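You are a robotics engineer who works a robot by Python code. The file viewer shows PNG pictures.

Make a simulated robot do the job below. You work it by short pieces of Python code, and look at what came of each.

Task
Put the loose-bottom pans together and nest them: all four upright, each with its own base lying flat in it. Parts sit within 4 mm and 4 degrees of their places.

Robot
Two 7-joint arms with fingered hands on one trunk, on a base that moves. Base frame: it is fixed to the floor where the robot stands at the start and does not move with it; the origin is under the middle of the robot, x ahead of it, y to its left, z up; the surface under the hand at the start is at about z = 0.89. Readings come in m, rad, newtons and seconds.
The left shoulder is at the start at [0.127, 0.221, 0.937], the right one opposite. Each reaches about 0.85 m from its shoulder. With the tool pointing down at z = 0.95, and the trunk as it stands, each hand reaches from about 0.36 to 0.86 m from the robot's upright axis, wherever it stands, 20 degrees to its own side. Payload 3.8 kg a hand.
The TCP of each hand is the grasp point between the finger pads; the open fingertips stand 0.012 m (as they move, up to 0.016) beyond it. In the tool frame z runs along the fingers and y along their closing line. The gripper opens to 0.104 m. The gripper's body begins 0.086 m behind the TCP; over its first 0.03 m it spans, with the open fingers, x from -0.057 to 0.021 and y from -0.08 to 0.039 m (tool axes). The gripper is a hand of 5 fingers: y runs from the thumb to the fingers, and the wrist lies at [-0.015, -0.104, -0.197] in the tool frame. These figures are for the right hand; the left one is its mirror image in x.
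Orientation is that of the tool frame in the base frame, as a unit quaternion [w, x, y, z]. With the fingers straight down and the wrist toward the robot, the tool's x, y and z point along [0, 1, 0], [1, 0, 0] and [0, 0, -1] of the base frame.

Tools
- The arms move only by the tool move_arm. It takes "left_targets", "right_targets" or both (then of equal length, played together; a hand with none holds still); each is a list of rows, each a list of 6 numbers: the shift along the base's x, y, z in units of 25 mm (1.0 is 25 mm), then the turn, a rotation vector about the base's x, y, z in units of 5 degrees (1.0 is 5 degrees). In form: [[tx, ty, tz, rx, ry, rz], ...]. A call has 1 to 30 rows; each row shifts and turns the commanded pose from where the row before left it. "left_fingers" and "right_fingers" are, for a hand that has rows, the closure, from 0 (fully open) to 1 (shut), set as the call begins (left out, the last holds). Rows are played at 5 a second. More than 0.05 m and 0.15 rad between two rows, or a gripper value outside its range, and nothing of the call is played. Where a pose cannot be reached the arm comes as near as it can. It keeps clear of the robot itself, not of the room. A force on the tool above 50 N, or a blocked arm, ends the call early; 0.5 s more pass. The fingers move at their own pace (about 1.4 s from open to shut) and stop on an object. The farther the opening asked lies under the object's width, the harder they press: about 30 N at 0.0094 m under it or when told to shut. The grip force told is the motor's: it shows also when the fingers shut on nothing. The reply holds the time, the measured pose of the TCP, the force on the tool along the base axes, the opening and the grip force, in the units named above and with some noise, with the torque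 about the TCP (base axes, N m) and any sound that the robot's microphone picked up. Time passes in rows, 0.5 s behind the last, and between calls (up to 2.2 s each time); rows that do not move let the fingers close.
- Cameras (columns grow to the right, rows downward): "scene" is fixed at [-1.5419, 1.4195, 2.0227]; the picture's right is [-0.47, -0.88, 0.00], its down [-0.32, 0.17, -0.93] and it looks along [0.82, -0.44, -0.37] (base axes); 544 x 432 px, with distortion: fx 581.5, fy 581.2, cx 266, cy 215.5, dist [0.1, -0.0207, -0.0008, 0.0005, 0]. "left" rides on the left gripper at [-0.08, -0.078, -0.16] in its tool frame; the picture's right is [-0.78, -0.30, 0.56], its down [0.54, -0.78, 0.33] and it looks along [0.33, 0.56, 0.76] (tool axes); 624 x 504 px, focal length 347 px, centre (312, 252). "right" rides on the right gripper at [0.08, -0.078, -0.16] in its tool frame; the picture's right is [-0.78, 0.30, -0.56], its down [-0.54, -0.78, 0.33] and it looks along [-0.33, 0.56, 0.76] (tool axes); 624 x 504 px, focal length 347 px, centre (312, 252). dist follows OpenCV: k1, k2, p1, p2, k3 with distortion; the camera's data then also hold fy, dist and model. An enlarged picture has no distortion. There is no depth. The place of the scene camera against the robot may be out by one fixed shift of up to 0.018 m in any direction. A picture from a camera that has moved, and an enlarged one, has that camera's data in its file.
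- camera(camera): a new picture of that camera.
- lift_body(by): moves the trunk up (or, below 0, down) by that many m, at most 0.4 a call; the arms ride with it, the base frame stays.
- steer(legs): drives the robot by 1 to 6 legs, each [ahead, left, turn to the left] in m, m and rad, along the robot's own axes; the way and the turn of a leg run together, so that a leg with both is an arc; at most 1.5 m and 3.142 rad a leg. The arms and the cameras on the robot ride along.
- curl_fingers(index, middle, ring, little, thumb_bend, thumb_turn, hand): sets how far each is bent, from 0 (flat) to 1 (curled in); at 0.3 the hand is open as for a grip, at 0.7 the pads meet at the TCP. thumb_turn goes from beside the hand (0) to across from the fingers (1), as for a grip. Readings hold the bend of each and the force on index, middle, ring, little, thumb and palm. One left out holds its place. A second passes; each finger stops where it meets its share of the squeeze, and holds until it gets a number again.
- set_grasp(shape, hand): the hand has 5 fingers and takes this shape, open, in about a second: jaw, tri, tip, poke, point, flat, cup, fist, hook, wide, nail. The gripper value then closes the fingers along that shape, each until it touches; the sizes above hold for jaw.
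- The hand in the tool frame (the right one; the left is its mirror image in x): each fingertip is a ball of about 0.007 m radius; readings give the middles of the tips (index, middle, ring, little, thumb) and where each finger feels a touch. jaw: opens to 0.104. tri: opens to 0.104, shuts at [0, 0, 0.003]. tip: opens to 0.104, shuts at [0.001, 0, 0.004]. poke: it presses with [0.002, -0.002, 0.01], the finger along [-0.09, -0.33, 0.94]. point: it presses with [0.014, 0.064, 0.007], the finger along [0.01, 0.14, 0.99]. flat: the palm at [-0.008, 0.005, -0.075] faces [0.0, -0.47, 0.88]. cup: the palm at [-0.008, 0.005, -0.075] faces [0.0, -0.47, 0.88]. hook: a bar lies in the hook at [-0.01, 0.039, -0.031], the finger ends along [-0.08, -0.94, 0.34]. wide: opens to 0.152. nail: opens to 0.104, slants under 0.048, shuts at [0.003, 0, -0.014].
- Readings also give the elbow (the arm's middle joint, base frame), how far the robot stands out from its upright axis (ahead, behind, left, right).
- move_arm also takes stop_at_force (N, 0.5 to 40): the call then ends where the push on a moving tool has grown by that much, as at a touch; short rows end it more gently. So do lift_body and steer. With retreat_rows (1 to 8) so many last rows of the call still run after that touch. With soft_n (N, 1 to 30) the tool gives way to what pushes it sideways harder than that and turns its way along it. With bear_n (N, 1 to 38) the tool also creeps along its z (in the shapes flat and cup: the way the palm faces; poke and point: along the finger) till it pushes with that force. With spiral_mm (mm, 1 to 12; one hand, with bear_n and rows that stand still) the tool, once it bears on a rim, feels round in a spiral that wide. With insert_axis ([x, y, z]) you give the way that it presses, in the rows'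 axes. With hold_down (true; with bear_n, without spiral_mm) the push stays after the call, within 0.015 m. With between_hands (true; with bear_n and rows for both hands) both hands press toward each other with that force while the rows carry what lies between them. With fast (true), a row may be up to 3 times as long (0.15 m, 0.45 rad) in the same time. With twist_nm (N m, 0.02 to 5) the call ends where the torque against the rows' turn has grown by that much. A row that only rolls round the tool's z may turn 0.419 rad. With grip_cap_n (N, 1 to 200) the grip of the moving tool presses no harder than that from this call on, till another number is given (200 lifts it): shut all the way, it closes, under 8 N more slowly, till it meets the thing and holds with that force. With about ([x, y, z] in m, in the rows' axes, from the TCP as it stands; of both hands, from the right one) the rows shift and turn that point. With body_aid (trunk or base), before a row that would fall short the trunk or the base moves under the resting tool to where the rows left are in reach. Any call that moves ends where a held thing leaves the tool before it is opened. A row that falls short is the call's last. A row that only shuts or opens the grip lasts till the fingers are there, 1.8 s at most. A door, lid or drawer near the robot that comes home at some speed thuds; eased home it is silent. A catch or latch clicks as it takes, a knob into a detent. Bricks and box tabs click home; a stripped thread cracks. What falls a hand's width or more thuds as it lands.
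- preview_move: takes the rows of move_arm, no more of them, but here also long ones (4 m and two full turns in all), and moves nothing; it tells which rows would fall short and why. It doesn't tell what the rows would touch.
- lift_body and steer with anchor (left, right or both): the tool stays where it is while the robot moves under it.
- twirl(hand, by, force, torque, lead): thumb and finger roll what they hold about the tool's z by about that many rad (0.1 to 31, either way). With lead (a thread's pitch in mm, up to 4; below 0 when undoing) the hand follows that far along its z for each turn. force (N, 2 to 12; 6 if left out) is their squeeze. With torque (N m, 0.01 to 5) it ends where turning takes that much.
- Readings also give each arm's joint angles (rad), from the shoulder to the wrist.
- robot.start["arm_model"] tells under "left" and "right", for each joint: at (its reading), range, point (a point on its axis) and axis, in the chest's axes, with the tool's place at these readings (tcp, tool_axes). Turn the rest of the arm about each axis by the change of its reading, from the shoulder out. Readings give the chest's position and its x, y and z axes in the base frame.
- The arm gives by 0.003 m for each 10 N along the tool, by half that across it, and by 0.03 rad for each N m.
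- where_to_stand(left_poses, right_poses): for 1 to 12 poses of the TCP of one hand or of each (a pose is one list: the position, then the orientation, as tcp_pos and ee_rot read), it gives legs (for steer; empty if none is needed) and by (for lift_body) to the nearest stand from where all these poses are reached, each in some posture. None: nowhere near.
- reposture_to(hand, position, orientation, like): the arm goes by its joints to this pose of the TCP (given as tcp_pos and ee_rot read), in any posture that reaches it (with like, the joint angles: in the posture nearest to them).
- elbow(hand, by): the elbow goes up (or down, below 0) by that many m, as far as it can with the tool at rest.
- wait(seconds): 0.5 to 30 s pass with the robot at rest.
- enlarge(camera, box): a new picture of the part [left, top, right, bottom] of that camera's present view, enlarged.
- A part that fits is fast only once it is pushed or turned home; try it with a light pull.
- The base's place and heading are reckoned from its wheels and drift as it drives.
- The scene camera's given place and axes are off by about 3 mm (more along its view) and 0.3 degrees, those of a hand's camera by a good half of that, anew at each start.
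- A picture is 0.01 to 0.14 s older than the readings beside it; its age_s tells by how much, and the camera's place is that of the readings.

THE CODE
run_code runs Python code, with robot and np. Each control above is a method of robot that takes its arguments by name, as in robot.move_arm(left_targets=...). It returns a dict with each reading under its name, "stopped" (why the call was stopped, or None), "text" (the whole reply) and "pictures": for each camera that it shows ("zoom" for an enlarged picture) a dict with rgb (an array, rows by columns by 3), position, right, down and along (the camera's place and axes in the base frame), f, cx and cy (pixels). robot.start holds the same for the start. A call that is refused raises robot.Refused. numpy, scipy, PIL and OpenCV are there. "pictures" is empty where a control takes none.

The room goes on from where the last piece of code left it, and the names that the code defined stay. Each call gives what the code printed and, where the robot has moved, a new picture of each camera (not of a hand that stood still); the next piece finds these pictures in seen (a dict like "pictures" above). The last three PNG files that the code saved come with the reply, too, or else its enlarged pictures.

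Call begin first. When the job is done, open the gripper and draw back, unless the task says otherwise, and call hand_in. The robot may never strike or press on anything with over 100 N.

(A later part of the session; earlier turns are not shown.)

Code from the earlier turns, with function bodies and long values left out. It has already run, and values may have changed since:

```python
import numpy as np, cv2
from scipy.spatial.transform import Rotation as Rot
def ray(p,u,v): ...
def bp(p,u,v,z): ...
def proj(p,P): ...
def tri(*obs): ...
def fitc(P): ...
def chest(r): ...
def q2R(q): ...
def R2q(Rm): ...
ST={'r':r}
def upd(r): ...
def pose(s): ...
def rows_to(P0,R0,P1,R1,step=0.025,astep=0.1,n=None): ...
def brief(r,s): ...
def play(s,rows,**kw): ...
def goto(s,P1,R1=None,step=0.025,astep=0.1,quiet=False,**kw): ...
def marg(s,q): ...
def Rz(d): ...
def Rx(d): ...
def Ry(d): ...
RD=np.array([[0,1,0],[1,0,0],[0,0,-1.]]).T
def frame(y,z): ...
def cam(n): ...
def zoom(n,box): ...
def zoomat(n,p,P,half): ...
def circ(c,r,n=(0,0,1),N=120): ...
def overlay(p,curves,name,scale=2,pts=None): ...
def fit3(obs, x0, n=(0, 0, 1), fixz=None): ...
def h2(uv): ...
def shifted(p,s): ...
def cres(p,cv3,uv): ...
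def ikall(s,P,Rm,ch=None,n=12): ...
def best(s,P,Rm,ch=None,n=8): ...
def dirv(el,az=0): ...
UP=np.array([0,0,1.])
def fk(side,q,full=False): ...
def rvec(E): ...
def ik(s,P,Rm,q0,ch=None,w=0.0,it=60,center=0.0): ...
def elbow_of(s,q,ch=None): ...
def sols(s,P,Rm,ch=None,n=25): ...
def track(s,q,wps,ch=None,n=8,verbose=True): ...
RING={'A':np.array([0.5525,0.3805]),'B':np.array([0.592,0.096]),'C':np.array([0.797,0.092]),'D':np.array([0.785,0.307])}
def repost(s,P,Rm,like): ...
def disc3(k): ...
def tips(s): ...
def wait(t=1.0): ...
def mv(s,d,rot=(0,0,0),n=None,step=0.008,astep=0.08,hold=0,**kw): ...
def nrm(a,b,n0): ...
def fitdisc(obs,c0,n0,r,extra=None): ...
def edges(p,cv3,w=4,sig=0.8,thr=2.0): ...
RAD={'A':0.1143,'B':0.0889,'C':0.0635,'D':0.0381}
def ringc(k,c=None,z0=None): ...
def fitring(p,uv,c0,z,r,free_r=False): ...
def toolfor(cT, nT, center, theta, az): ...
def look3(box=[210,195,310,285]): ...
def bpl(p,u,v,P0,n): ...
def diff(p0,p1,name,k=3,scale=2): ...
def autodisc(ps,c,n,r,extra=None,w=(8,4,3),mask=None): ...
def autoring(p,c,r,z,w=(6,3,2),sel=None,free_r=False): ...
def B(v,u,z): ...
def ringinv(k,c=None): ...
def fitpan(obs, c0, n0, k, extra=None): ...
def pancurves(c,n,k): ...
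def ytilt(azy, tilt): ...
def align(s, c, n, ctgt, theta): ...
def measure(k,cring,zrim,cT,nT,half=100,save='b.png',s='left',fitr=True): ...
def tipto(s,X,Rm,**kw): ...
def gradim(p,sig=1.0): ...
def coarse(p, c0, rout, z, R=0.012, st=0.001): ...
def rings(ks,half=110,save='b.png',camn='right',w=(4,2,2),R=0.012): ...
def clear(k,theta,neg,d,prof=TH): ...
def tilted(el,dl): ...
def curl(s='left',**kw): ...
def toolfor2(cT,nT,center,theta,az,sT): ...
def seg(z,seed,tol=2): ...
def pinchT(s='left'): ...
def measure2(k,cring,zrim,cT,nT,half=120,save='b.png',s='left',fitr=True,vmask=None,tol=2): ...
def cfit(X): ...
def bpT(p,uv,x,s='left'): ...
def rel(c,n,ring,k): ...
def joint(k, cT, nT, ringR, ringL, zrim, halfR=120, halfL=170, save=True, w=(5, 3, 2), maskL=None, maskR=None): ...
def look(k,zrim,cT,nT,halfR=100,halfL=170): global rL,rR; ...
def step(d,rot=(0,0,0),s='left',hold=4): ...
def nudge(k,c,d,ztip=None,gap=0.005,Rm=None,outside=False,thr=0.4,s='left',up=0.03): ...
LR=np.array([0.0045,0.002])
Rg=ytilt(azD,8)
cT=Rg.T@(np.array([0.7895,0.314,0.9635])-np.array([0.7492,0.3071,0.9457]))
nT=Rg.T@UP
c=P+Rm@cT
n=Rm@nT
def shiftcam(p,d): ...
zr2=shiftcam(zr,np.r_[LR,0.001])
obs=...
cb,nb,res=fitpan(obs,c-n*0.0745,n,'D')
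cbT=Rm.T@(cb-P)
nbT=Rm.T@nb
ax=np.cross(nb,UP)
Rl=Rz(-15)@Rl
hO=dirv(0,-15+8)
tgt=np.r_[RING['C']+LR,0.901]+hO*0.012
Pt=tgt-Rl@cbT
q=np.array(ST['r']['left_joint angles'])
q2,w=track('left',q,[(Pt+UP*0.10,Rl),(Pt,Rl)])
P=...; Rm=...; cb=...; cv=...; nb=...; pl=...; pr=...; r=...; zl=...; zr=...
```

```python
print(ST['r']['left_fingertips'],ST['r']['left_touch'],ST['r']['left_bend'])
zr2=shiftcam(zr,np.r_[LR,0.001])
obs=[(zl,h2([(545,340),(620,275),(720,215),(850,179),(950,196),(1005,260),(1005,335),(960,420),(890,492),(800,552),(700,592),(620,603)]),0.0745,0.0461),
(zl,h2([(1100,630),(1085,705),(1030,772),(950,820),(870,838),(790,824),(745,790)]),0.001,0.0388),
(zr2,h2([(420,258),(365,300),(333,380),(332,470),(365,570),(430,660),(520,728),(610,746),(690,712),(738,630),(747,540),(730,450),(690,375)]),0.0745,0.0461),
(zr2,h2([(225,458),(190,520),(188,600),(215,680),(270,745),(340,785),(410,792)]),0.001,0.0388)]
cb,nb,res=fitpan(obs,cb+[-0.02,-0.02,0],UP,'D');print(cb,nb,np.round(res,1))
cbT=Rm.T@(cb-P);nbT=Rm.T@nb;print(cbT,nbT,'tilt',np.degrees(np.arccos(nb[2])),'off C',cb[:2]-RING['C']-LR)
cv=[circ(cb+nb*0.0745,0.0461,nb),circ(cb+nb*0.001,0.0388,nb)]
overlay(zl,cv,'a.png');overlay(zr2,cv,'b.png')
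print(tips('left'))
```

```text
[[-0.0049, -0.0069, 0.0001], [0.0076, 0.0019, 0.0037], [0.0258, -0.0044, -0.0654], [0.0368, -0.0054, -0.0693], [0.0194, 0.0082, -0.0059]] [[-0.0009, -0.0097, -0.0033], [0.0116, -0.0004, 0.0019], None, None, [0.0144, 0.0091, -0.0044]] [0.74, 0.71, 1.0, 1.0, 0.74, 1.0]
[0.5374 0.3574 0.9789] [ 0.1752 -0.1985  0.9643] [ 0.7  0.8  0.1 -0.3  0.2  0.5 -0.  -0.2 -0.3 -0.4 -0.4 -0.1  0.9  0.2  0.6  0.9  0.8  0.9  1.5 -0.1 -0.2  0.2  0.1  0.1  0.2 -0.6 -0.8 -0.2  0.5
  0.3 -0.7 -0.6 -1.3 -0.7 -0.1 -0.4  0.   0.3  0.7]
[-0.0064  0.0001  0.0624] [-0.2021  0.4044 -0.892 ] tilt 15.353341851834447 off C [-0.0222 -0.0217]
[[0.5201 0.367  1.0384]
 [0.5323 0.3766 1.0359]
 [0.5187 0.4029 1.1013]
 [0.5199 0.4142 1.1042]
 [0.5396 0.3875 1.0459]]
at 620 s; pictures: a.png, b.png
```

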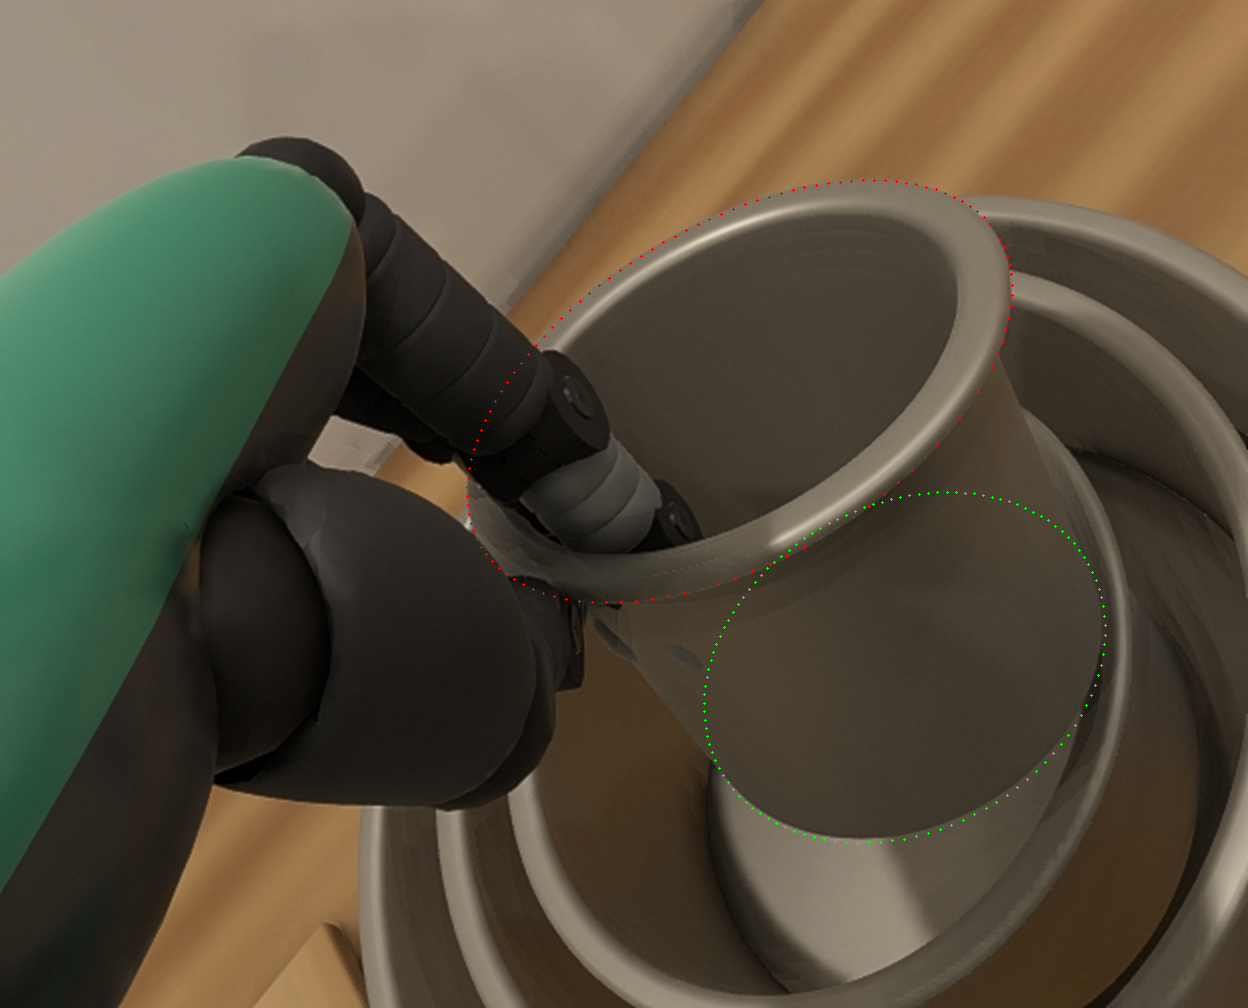

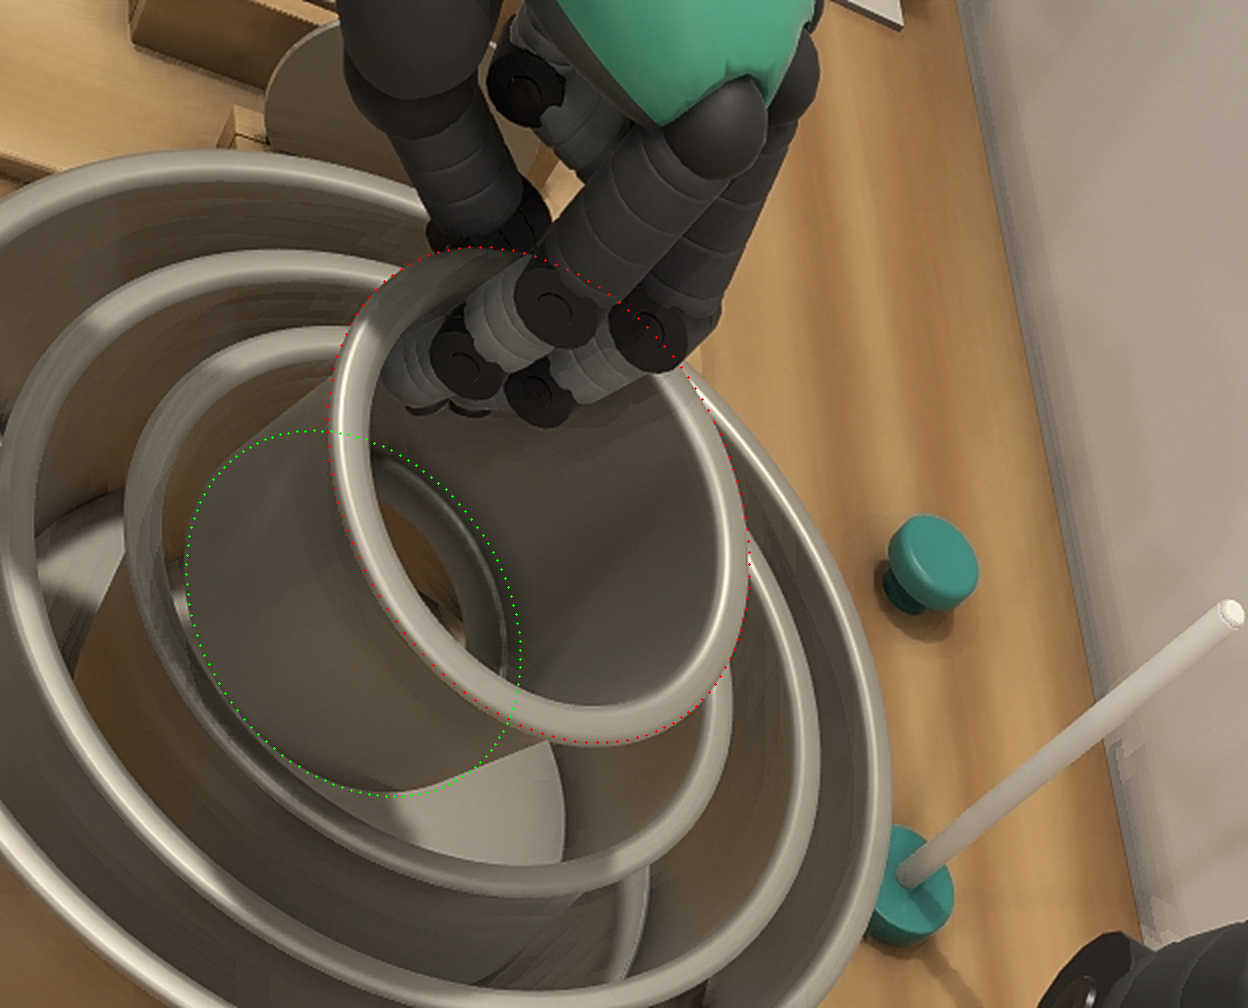

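```python
P,Rm=pose('left');nb=Rm@nbT
ax=np.cross(nb,UP);Rl=Rot.from_rotvec(ax/np.linalg.norm(ax)*np.arccos(nb[2])).as_matrix()@Rm
for nm,pt in (('tip',(0.0194,0.0082,-0.0059)),('IP',(0.013,-0.011,-0.02)),('MCP',(0.004,-0.026,-0.05)),('ringkn',(0.028,0.003,-0.035)),('cam',(-0.08,-0.078,-0.16))):
    v=Rl@(np.array(pt)-cbT);print(nm,v,'radial',np.hypot(*v[:2]).round(4),'az',np.degrees(np.arctan2(v[1],v[0])).round(0),'over C rim',(v[2]-0.072).round(4))
hO=dirv(0,-65);tgt=np.r_[RING['C']+LR,0.901]+hO*0.009
Pt=tgt-Rl@cbT
q=np.array(ST['r']['left_joint angles'])
q2,w=track('left',q,[(Pt+UP*0.085,Rl),(Pt,Rl)])
if w>0.1:
    r=mv('left',[0,0,0.008],step=0.004)
    r=goto('left',Pt+UP*0.08,Rl,step=0.008,astep=0.04)
    print(r['left_fingertips'])
    P,Rm=pose('left');cb=P+Rm@cbT;nb=Rm@nbT
    cv=[circ(cb+nb*0.0745,0.0461,nb),circ(cb+nb*0.001,0.0388,nb),circ(np.r_[RING['C']+LR,0.9715],0.0715)]
    pl=cam('left');zl=zoomat('left',pl,cb+nb*0.04,170);overlay(zl,cv,'a.png')
    pr=cam('right');zr=zoomat('right',pr,cb+nb*0.02,100);overlay(shiftcam(zr,np.r_[LR,0.001]),cv,'b.png')
```

```text
tip [-0.009   0.0428  0.059 ] radial 0.0438 az 102.0 over C rim -0.013
IP [-0.0329  0.0444  0.0651] radial 0.0553 az 127.0 over C rim -0.0069
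MCP [-0.0592  0.0474  0.0876] radial 0.0758 az 141.0 over C rim 0.0156
ringkn [-0.0213  0.0604  0.0811] radial 0.064 az 109.0 over C rim 0.0091
cam [-0.167   0.0101  0.1817] radial 0.1673 az 177.0 over C rim 0.1097
    [ 0.77  1.09 -1.08  1.92  0.79 -0.4   0.65] marg 0.53 err 0.0 jump 0.05 elb [0.0968 0.6347 1.2198]
    [ 0.62  0.98 -1.08  1.75  0.65 -0.26  0.64] marg 0.61 err 0.0 jump 0.03 elb [0.099  0.6154 1.181 ]
left t 620.8 pos [0.5265, 0.3716, 1.0489] q [0.094, 0.788, 0.608, 0.039] F [-0.2, 0.9, 0.0] T [0.02, 0.04, -0.05] w 0.0001 gf 29.8 ff [4.8, 24.1, 0.0, 0.0, 28.3, 0.1] J [0.932, 1.004, -1.138, 2.002, 0.798, -0.834, 0.639] stopped None
   >> ["left joints allow a turn about the tool's z of: [3.316, -2.443]"]
left t 622.6 pos [0.5445, 0.3953, 1.0342] q [0.226, 0.769, 0.597, 0.046] F [-0.3, -0.4, -0.3] T [0.0, 0.0, -0.03] w 0.0001 gf 29.8 ff [4.6, 23.5, 0.0, 0.0, 27.9, 0.0] J [0.784, 1.091, -1.103, 1.909, 0.792, -0.393, 0.644] stopped None
   >> ["left joints allow a turn about the tool's z of: [0.0, -2.793]"]
   err mm [ 0.8309  0.0541 -1.1215] deg [ 0.2266  0.0969 -0.3654]
[[-0.0059, -0.0078, -0.0007], [0.0083, 0.0016, 0.0043], [0.0258, -0.0044, -0.0654], [0.0368, -0.0054, -0.0693], [0.0192, 0.008, -0.0049]]
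at 623 s; pictures: scene, left, a.png, b.png
```

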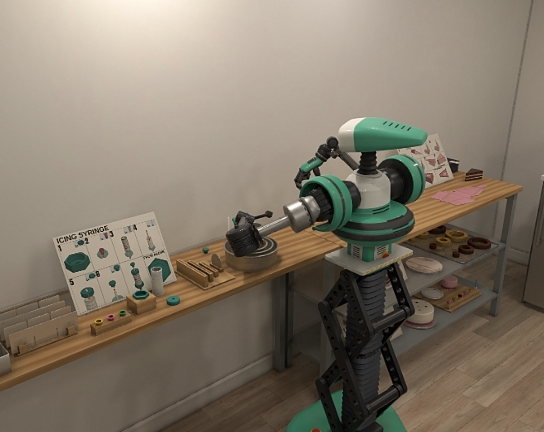

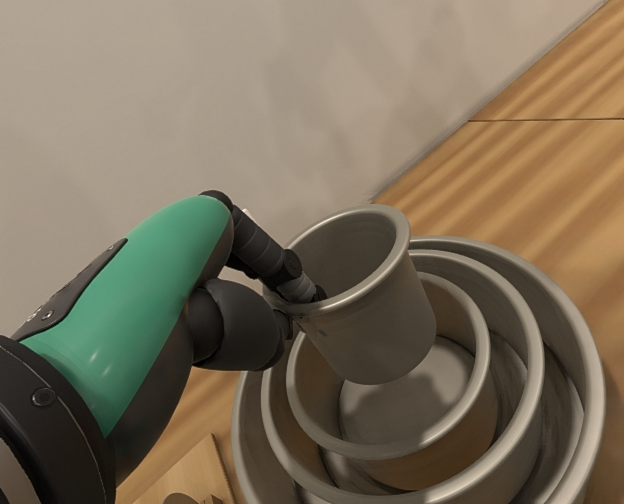

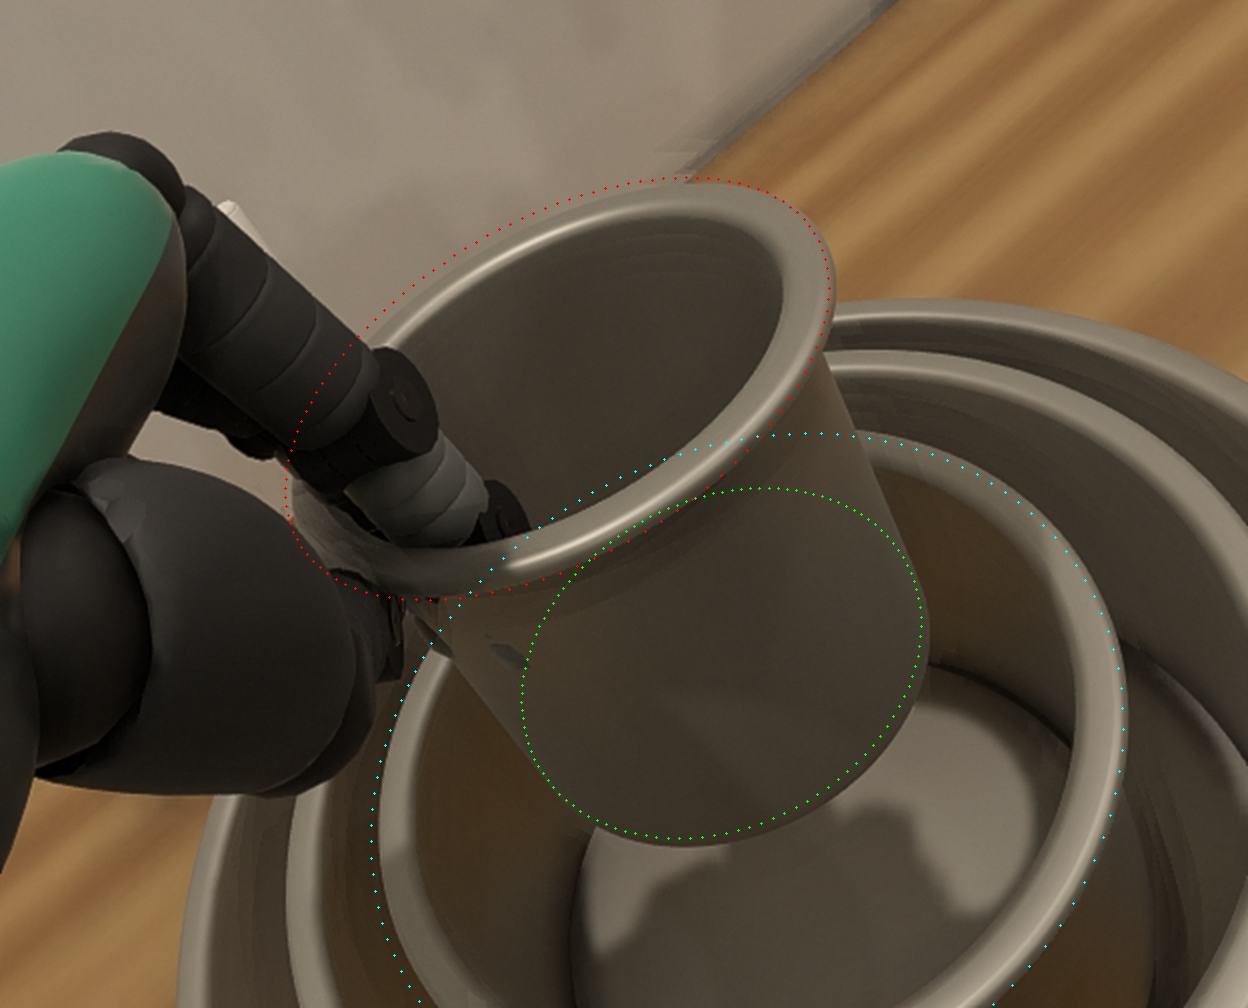

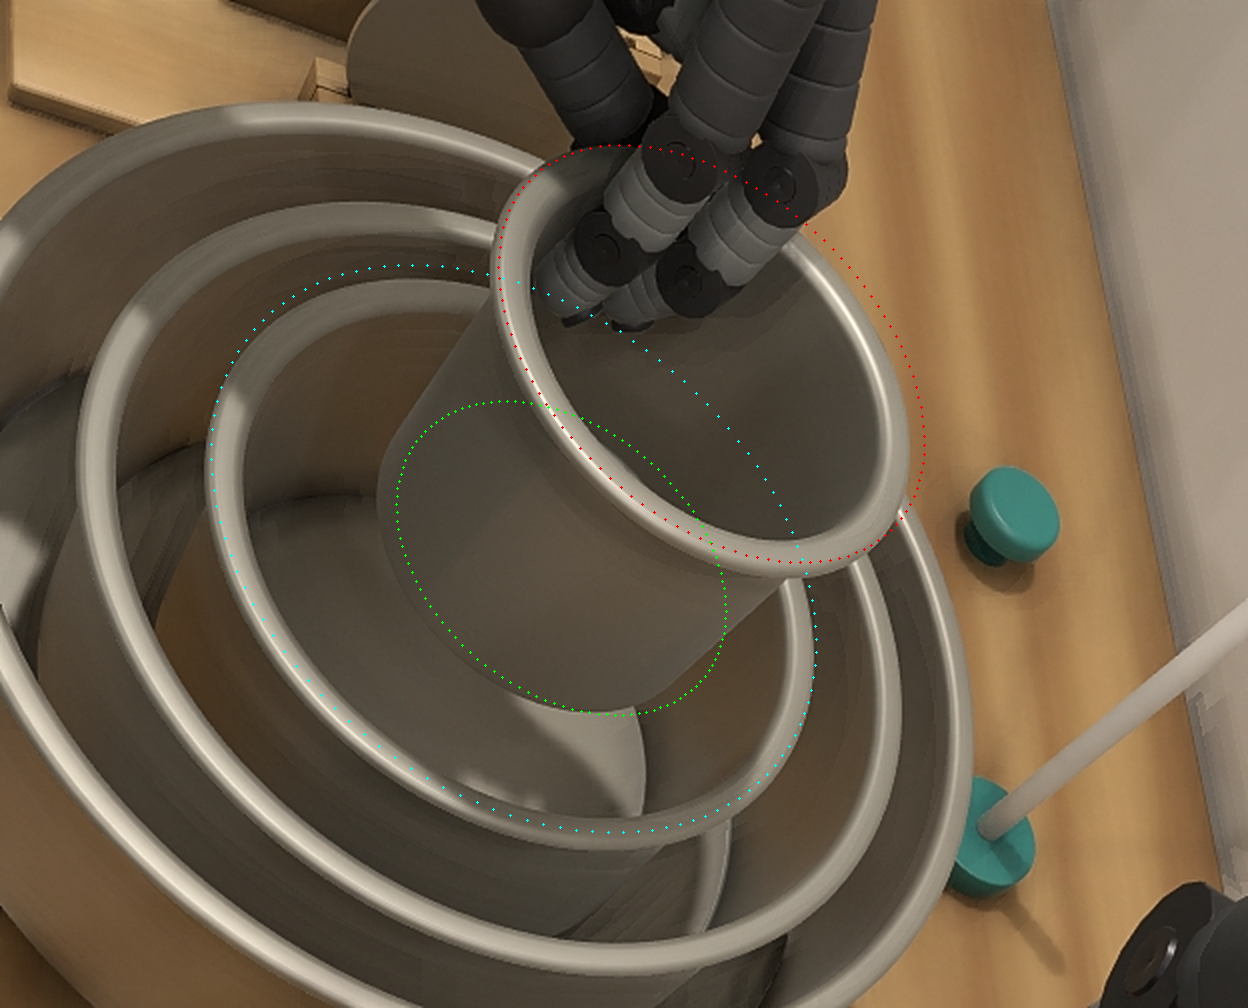

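```python
o,z=rings('ABC',R=0.008,save=None);RING.update(o)
hO=dirv(0,-52);tgt=np.r_[RING['C']+LR,0.901]+hO*0.014
Pt=tgt-Rl@(cbT+[-0.0015,-0.001,0])
r=goto('left',Pt+UP*0.07,Rl,step=0.006)
r=goto('left',Pt+UP*0.022,Rl,step=0.006,stop_at_force=3)
print(r['left_fingertips'])
pl=cam('left');overlay(pl,[],'a.png')
pr=cam('right');zr=zoomat('right',pr,np.r_[RING['C'],0.97],90);overlay(zr,[],'b.png')
```

```text
right A [0.5551 0.3745] res 0.24 90 off mm [0. 0.]
right B [0.5566 0.3704] res 0.19 78 off mm [ 1.6 -4.1]
right C [0.555  0.3723] res 0.34 93 off mm [-0.1 -2.1]
left t 623.5 pos [0.5497, 0.3894, 1.0261] q [0.229, 0.765, 0.6, 0.049] F [0.0, -0.3, -1.5] T [0.02, 0.0, -0.01] w 0.0001 gf 29.9 ff [4.1, 24.9, 0.1, 0.1, 29.0, 0.0] J [0.75, 1.051, -1.084, 1.887, 0.726, -0.393, 0.679] stopped None
   >> ["left joints allow a turn about the tool's z of: [0.175, -2.094]"]
   err mm [0.0669 0.5502 0.6774] deg [ 0.049  -0.3153  0.2348]
left t 625.9 pos [0.5498, 0.3875, 0.9769] q [0.229, 0.764, 0.601, 0.045] F [0.0, -0.4, 0.4] T [0.06, 0.0, 0.03] w 0.0001 gf 30.2 ff [3.8, 25.1, 0.1, 0.0, 28.3, 0.0] J [0.668, 0.986, -1.087, 1.785, 0.651, -0.309, 0.675] stopped None
   >> ["left joints allow a turn about the tool's z of: [0.175, -2.967]"]
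   err mm [ 0.1669 -1.3498 -0.5226] deg [-0.2571  0.0567  0.287 ]
[[-0.0047, -0.0085, -0.0001], [0.0083, 0.0016, 0.0043], [0.0258, -0.0044, -0.0654], [0.0368, -0.0054, -0.0693], [0.0192, 0.008, -0.0049]]
at 626 s; pictures: scene, left, a.png, b.png
```

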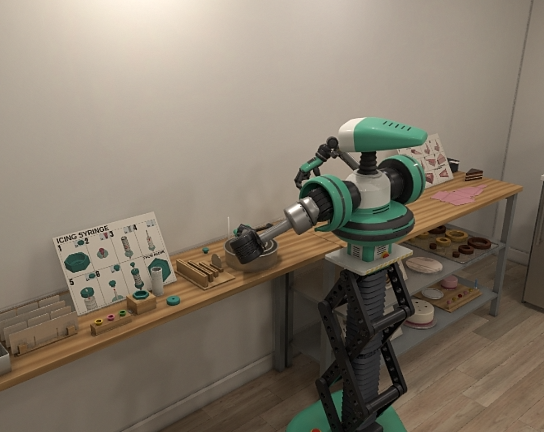

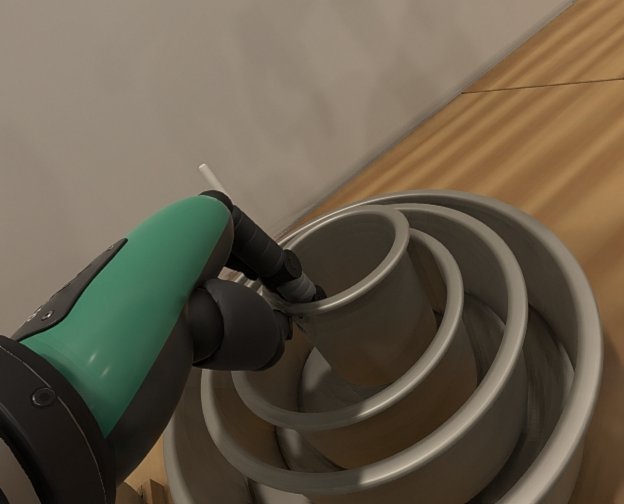

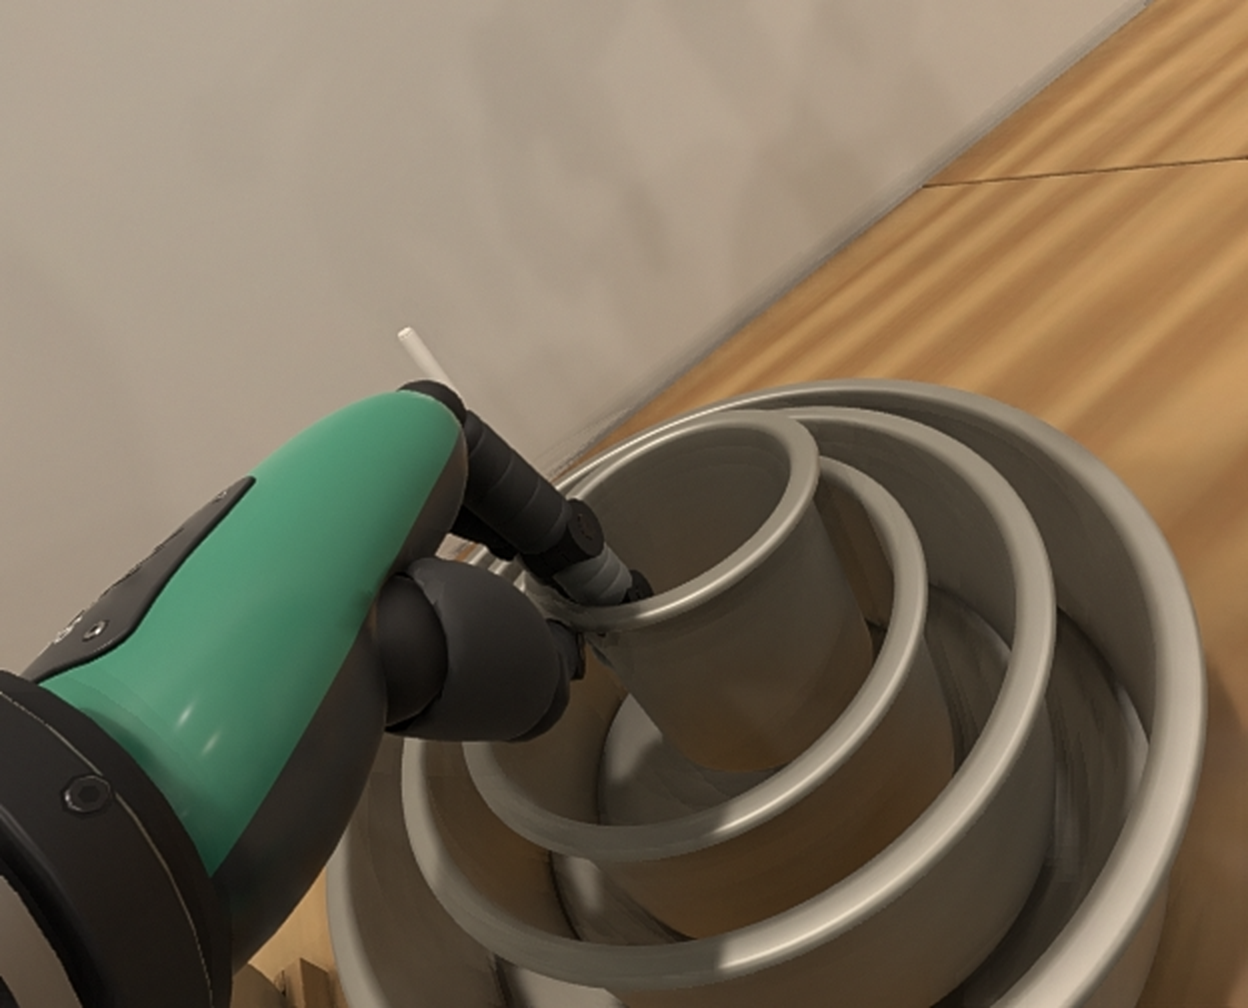

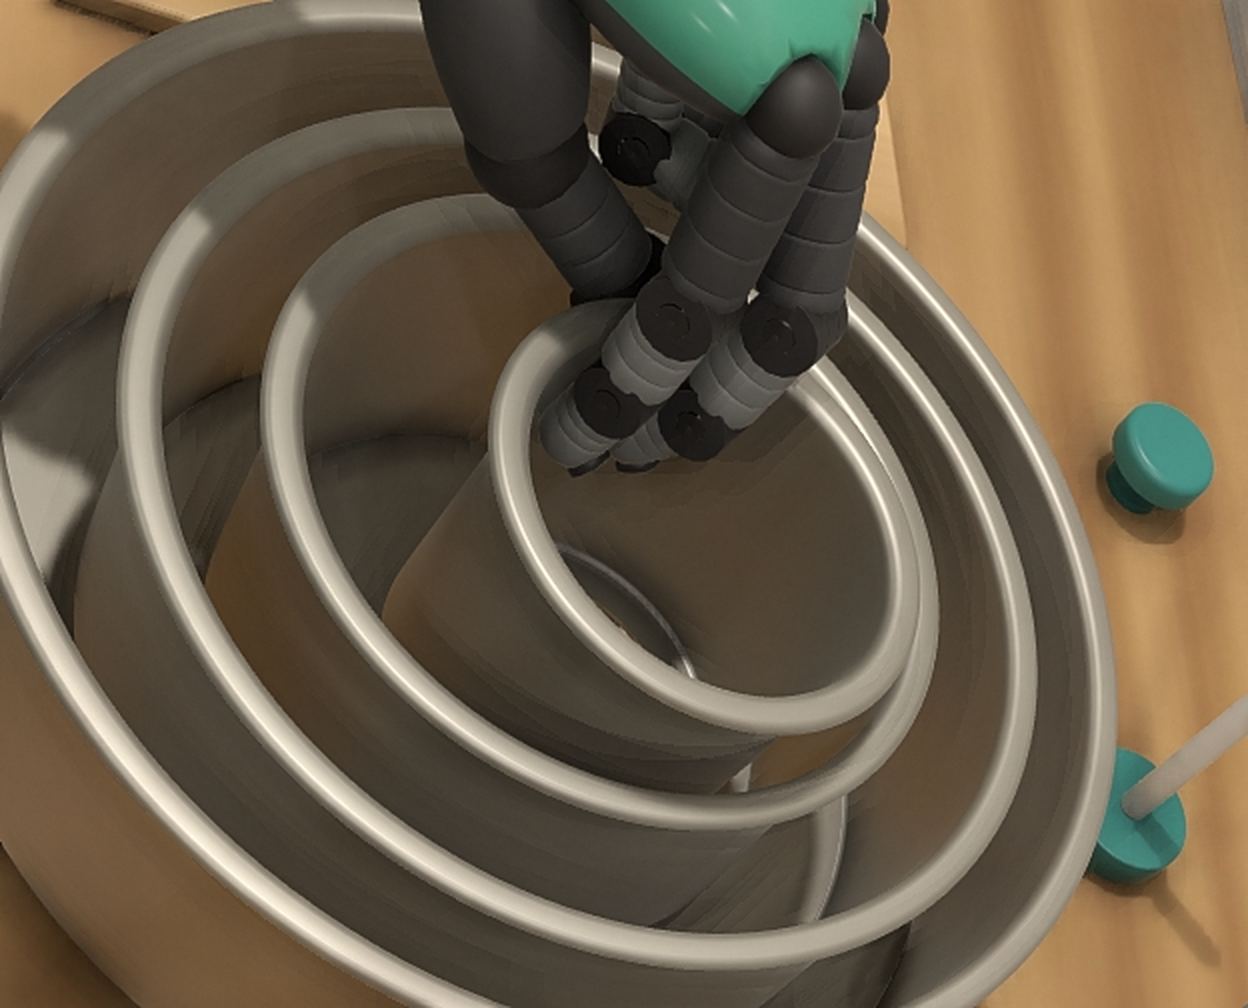

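```python
zD=0.9755+0.0215
c0=coarse(zr,RING['C']+hO[:2]*0.014,0.0461,zD,R=0.012);x=autoring(zr,c0,0.0461,zD,w=(4,2,2));xc=autoring(zr,RING['C'],0.0715,0.9715,w=(4,2,2))
off=x[0]-xc[0];print(x,xc,off,np.linalg.norm(off))
overlay(zr,[circ(np.r_[x[0],zD],0.0461),circ(np.r_[xc[0],0.9715],0.0715),circ(np.r_[x[0],zD-0.0735],0.0388)],'a.png')
corr=hO[:2]*0.0135-off;print(corr)
if np.linalg.norm(corr)<0.008:
    r=mv('left',np.r_[corr,-0.012],n=4,stop_at_force=3)
    r=mv('left',[0,0,-0.015],step=0.0015,stop_at_force=3)
    r=wait(0.6);print(r['left_mean force'],r['left_finger forces'],r['left_fingertips'],r['left_touch'])
    pr=cam('right');zr=zoomat('right',pr,np.r_[RING['C'],0.97],90);overlay(zr,[],'b.png')
```

```text
(array([0.565 , 0.3586]), 0.0461, np.float64(0.18940363344386396), 69) (array([0.5547, 0.372 ]), 0.0715, np.float64(0.24430032985350197), 90) [ 0.0103 -0.0133] 0.016829019873353338
[-0.002   0.0027]
left t 627.2 pos [0.5468, 0.3899, 0.9651] q [0.229, 0.764, 0.601, 0.045] F [-0.6, 0.3, -0.8] T [0.02, 0.01, 0.02] w 0.0001 gf 29.7 ff [5.6, 24.6, 0.0, 0.0, 29.5, 0.0] J [0.644, 0.981, -1.086, 1.766, 0.634, -0.284, 0.675] stopped None
   >> ["left joints allow a turn about the tool's z of: [0.175, -2.618]"]
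left t 629.5 pos [0.5465, 0.3905, 0.9571] q [0.231, 0.765, 0.6, 0.045] F [-0.6, -0.9, 1.3] T [-0.06, -0.13, -0.05] w 0.0001 gf 30.0 ff [1.9, 28.8, 0.1, 0.0, 30.5, 0.0] J [0.627, 0.967, -1.082, 1.744, 0.62, -0.264, 0.672] stopped stopped in row 9 (left hand): the force on the tool changed by as much as was asked; the commanded pose now lies on the row's line, as far along as the tool got
   >> ["left joints allow a turn about the tool's z of: [0.0, -2.793]", "stopped in row 9 (left hand): the force on the tool changed by as much as was asked; the commanded pose now lies on the row's line, as far along as the tool got"]
[0.54, -0.13, 1.36] [4.6, 27.9, 0.1, 0.0, 31.6, 0.1] [[-0.0061, -0.007, 0.0], [0.0083, 0.0016, 0.0043], [0.0258, -0.0044, -0.0654], [0.0368, -0.0054, -0.0693], [0.0188, 0.0098, -0.0053]] [[-0.0044, 0.0006, -0.0235], [0.0112, 0.0204, -0.016], None, None, [0.0152, 0.0115, -0.0043]]
at 630 s; pictures: scene, left, a.png, b.png
```

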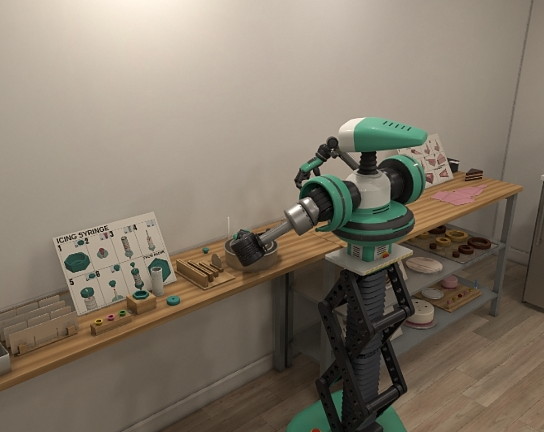

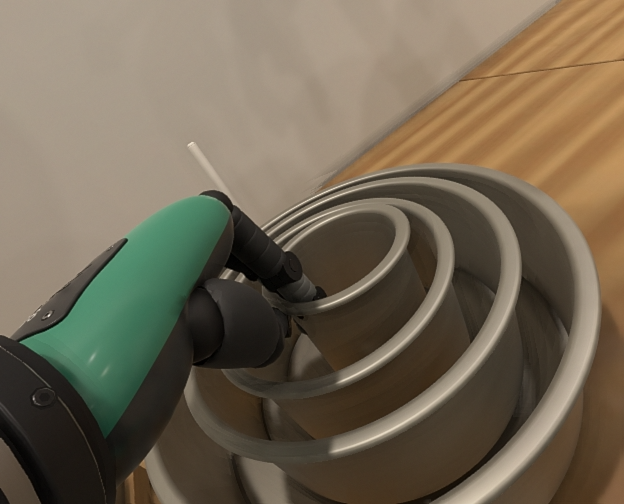

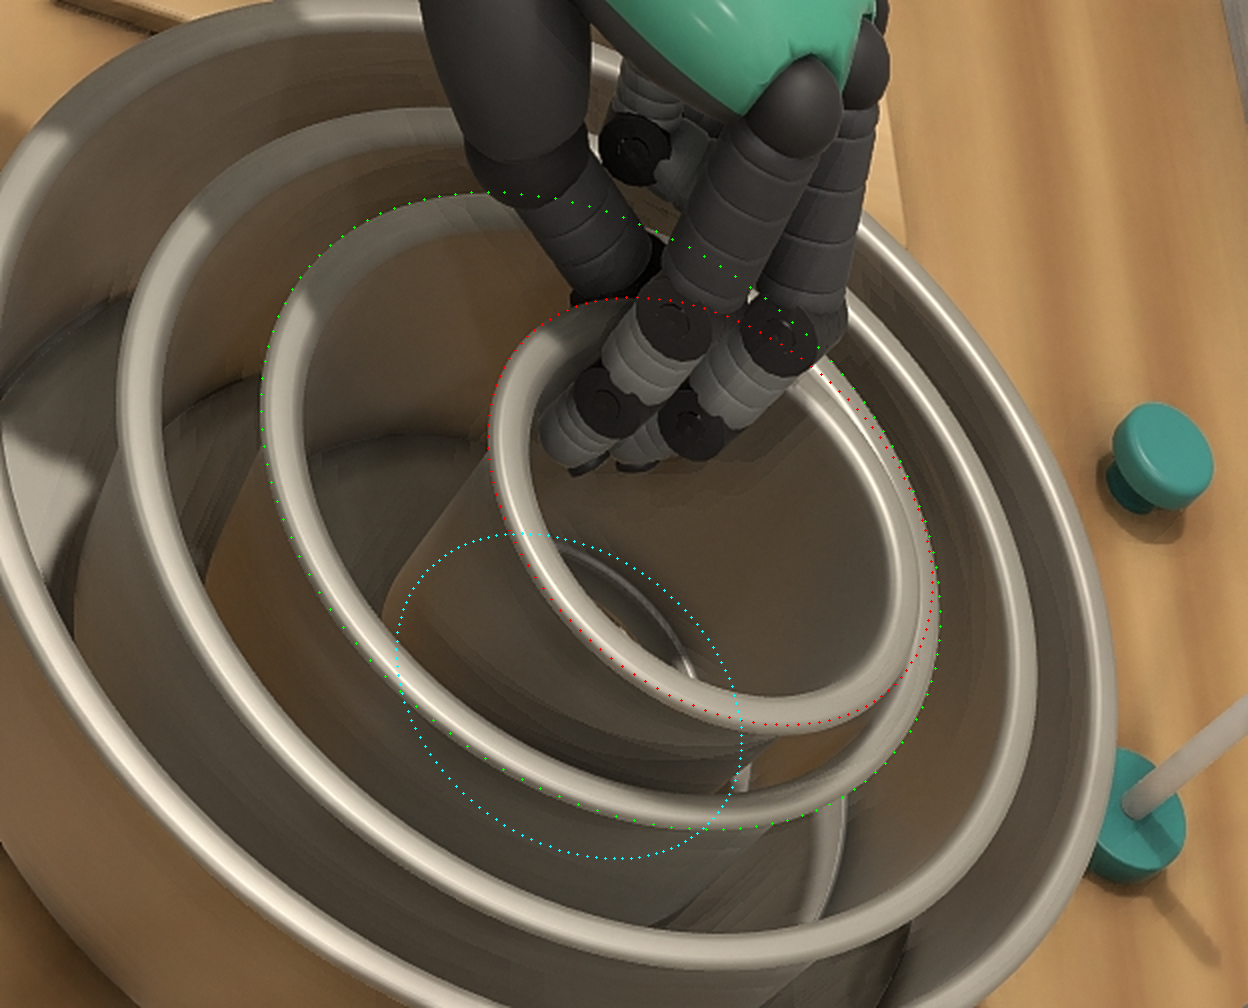

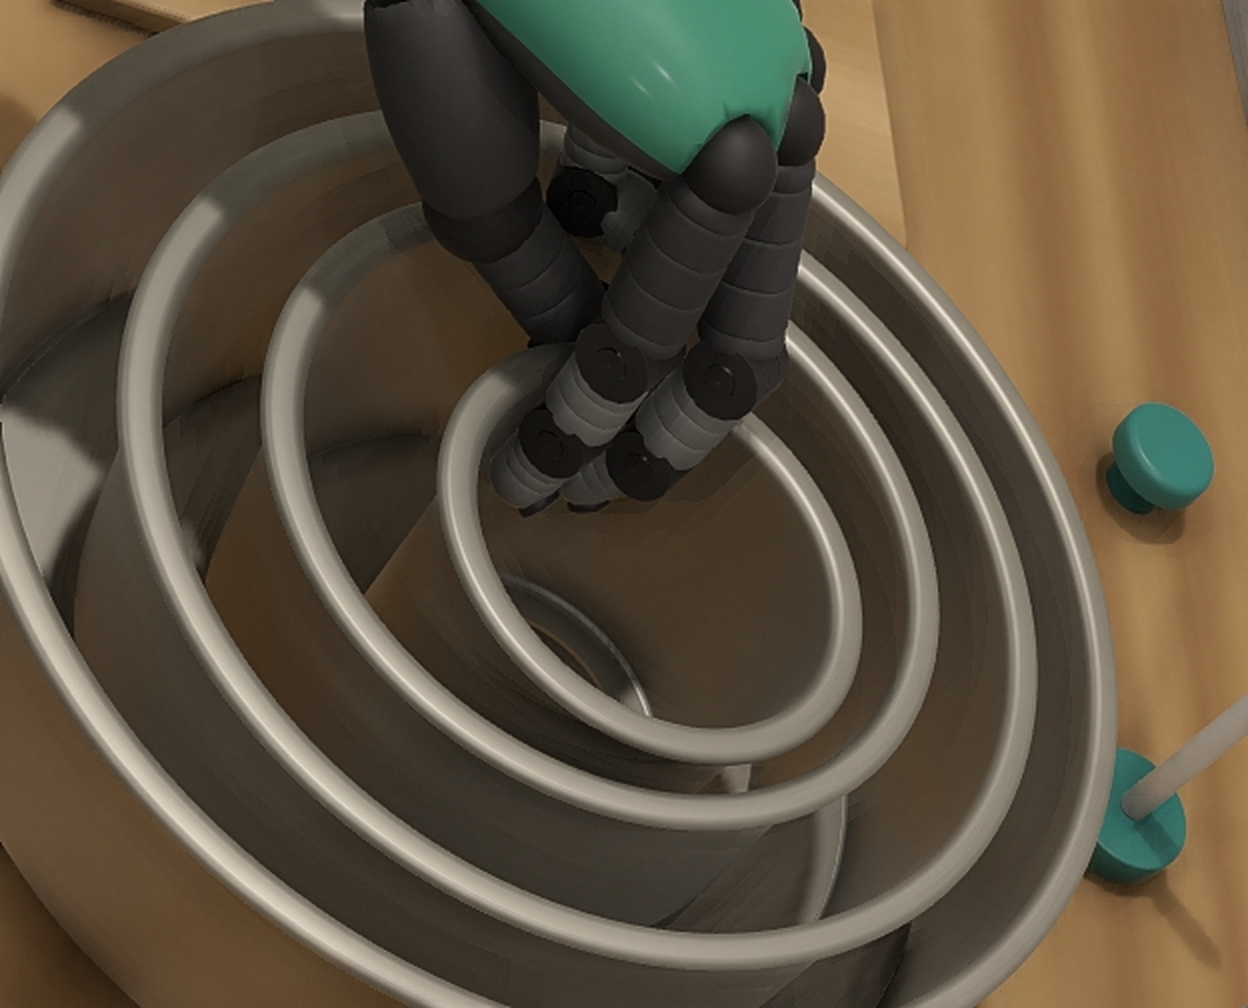

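```python
print(ST['r']['left_bend'])
r=curl(index=0.72,middle=0.69,thumb_bend=0.72)
pr=cam('right');zr=zoomat('right',pr,np.r_[RING['C'],0.97],90);overlay(zr,[],'a.png')
if np.linalg.norm(r['left_ft_force'])<5:
    r=curl(thumb_bend=0.67)
    pr=cam('right');zr=zoomat('right',pr,np.r_[RING['C'],0.97],90);overlay(zr,[],'b.png')
```

```text
[0.74, 0.71, 1.0, 1.0, 0.7, 1.0]
bend [0.72, 0.69, 1.0, 1.0, 0.63, 1.0] ff [0.6, 0.2, 0.0, 0.1, 0.8, 0.0] F [-0.3, -0.3, 0.6] stop None
[[-0.0067, -0.0016, 0.0022], [0.0092, 0.0074, 0.0048], [0.0081, -0.0138, 0.0006]]
bend [0.72, 0.7, 1.0, 1.0, 0.7, 1.0] ff [2.3, 1.5, 0.0, 0.0, 4.5, 0.0] F [-0.4, 0.4, 1.3] stop None
[[-0.007, -0.0017, 0.0025], [0.0083, 0.0047, 0.0052], [0.0049, -0.0144, 0.0038]]
at 633 s; pictures: scene, a.png, b.png
```

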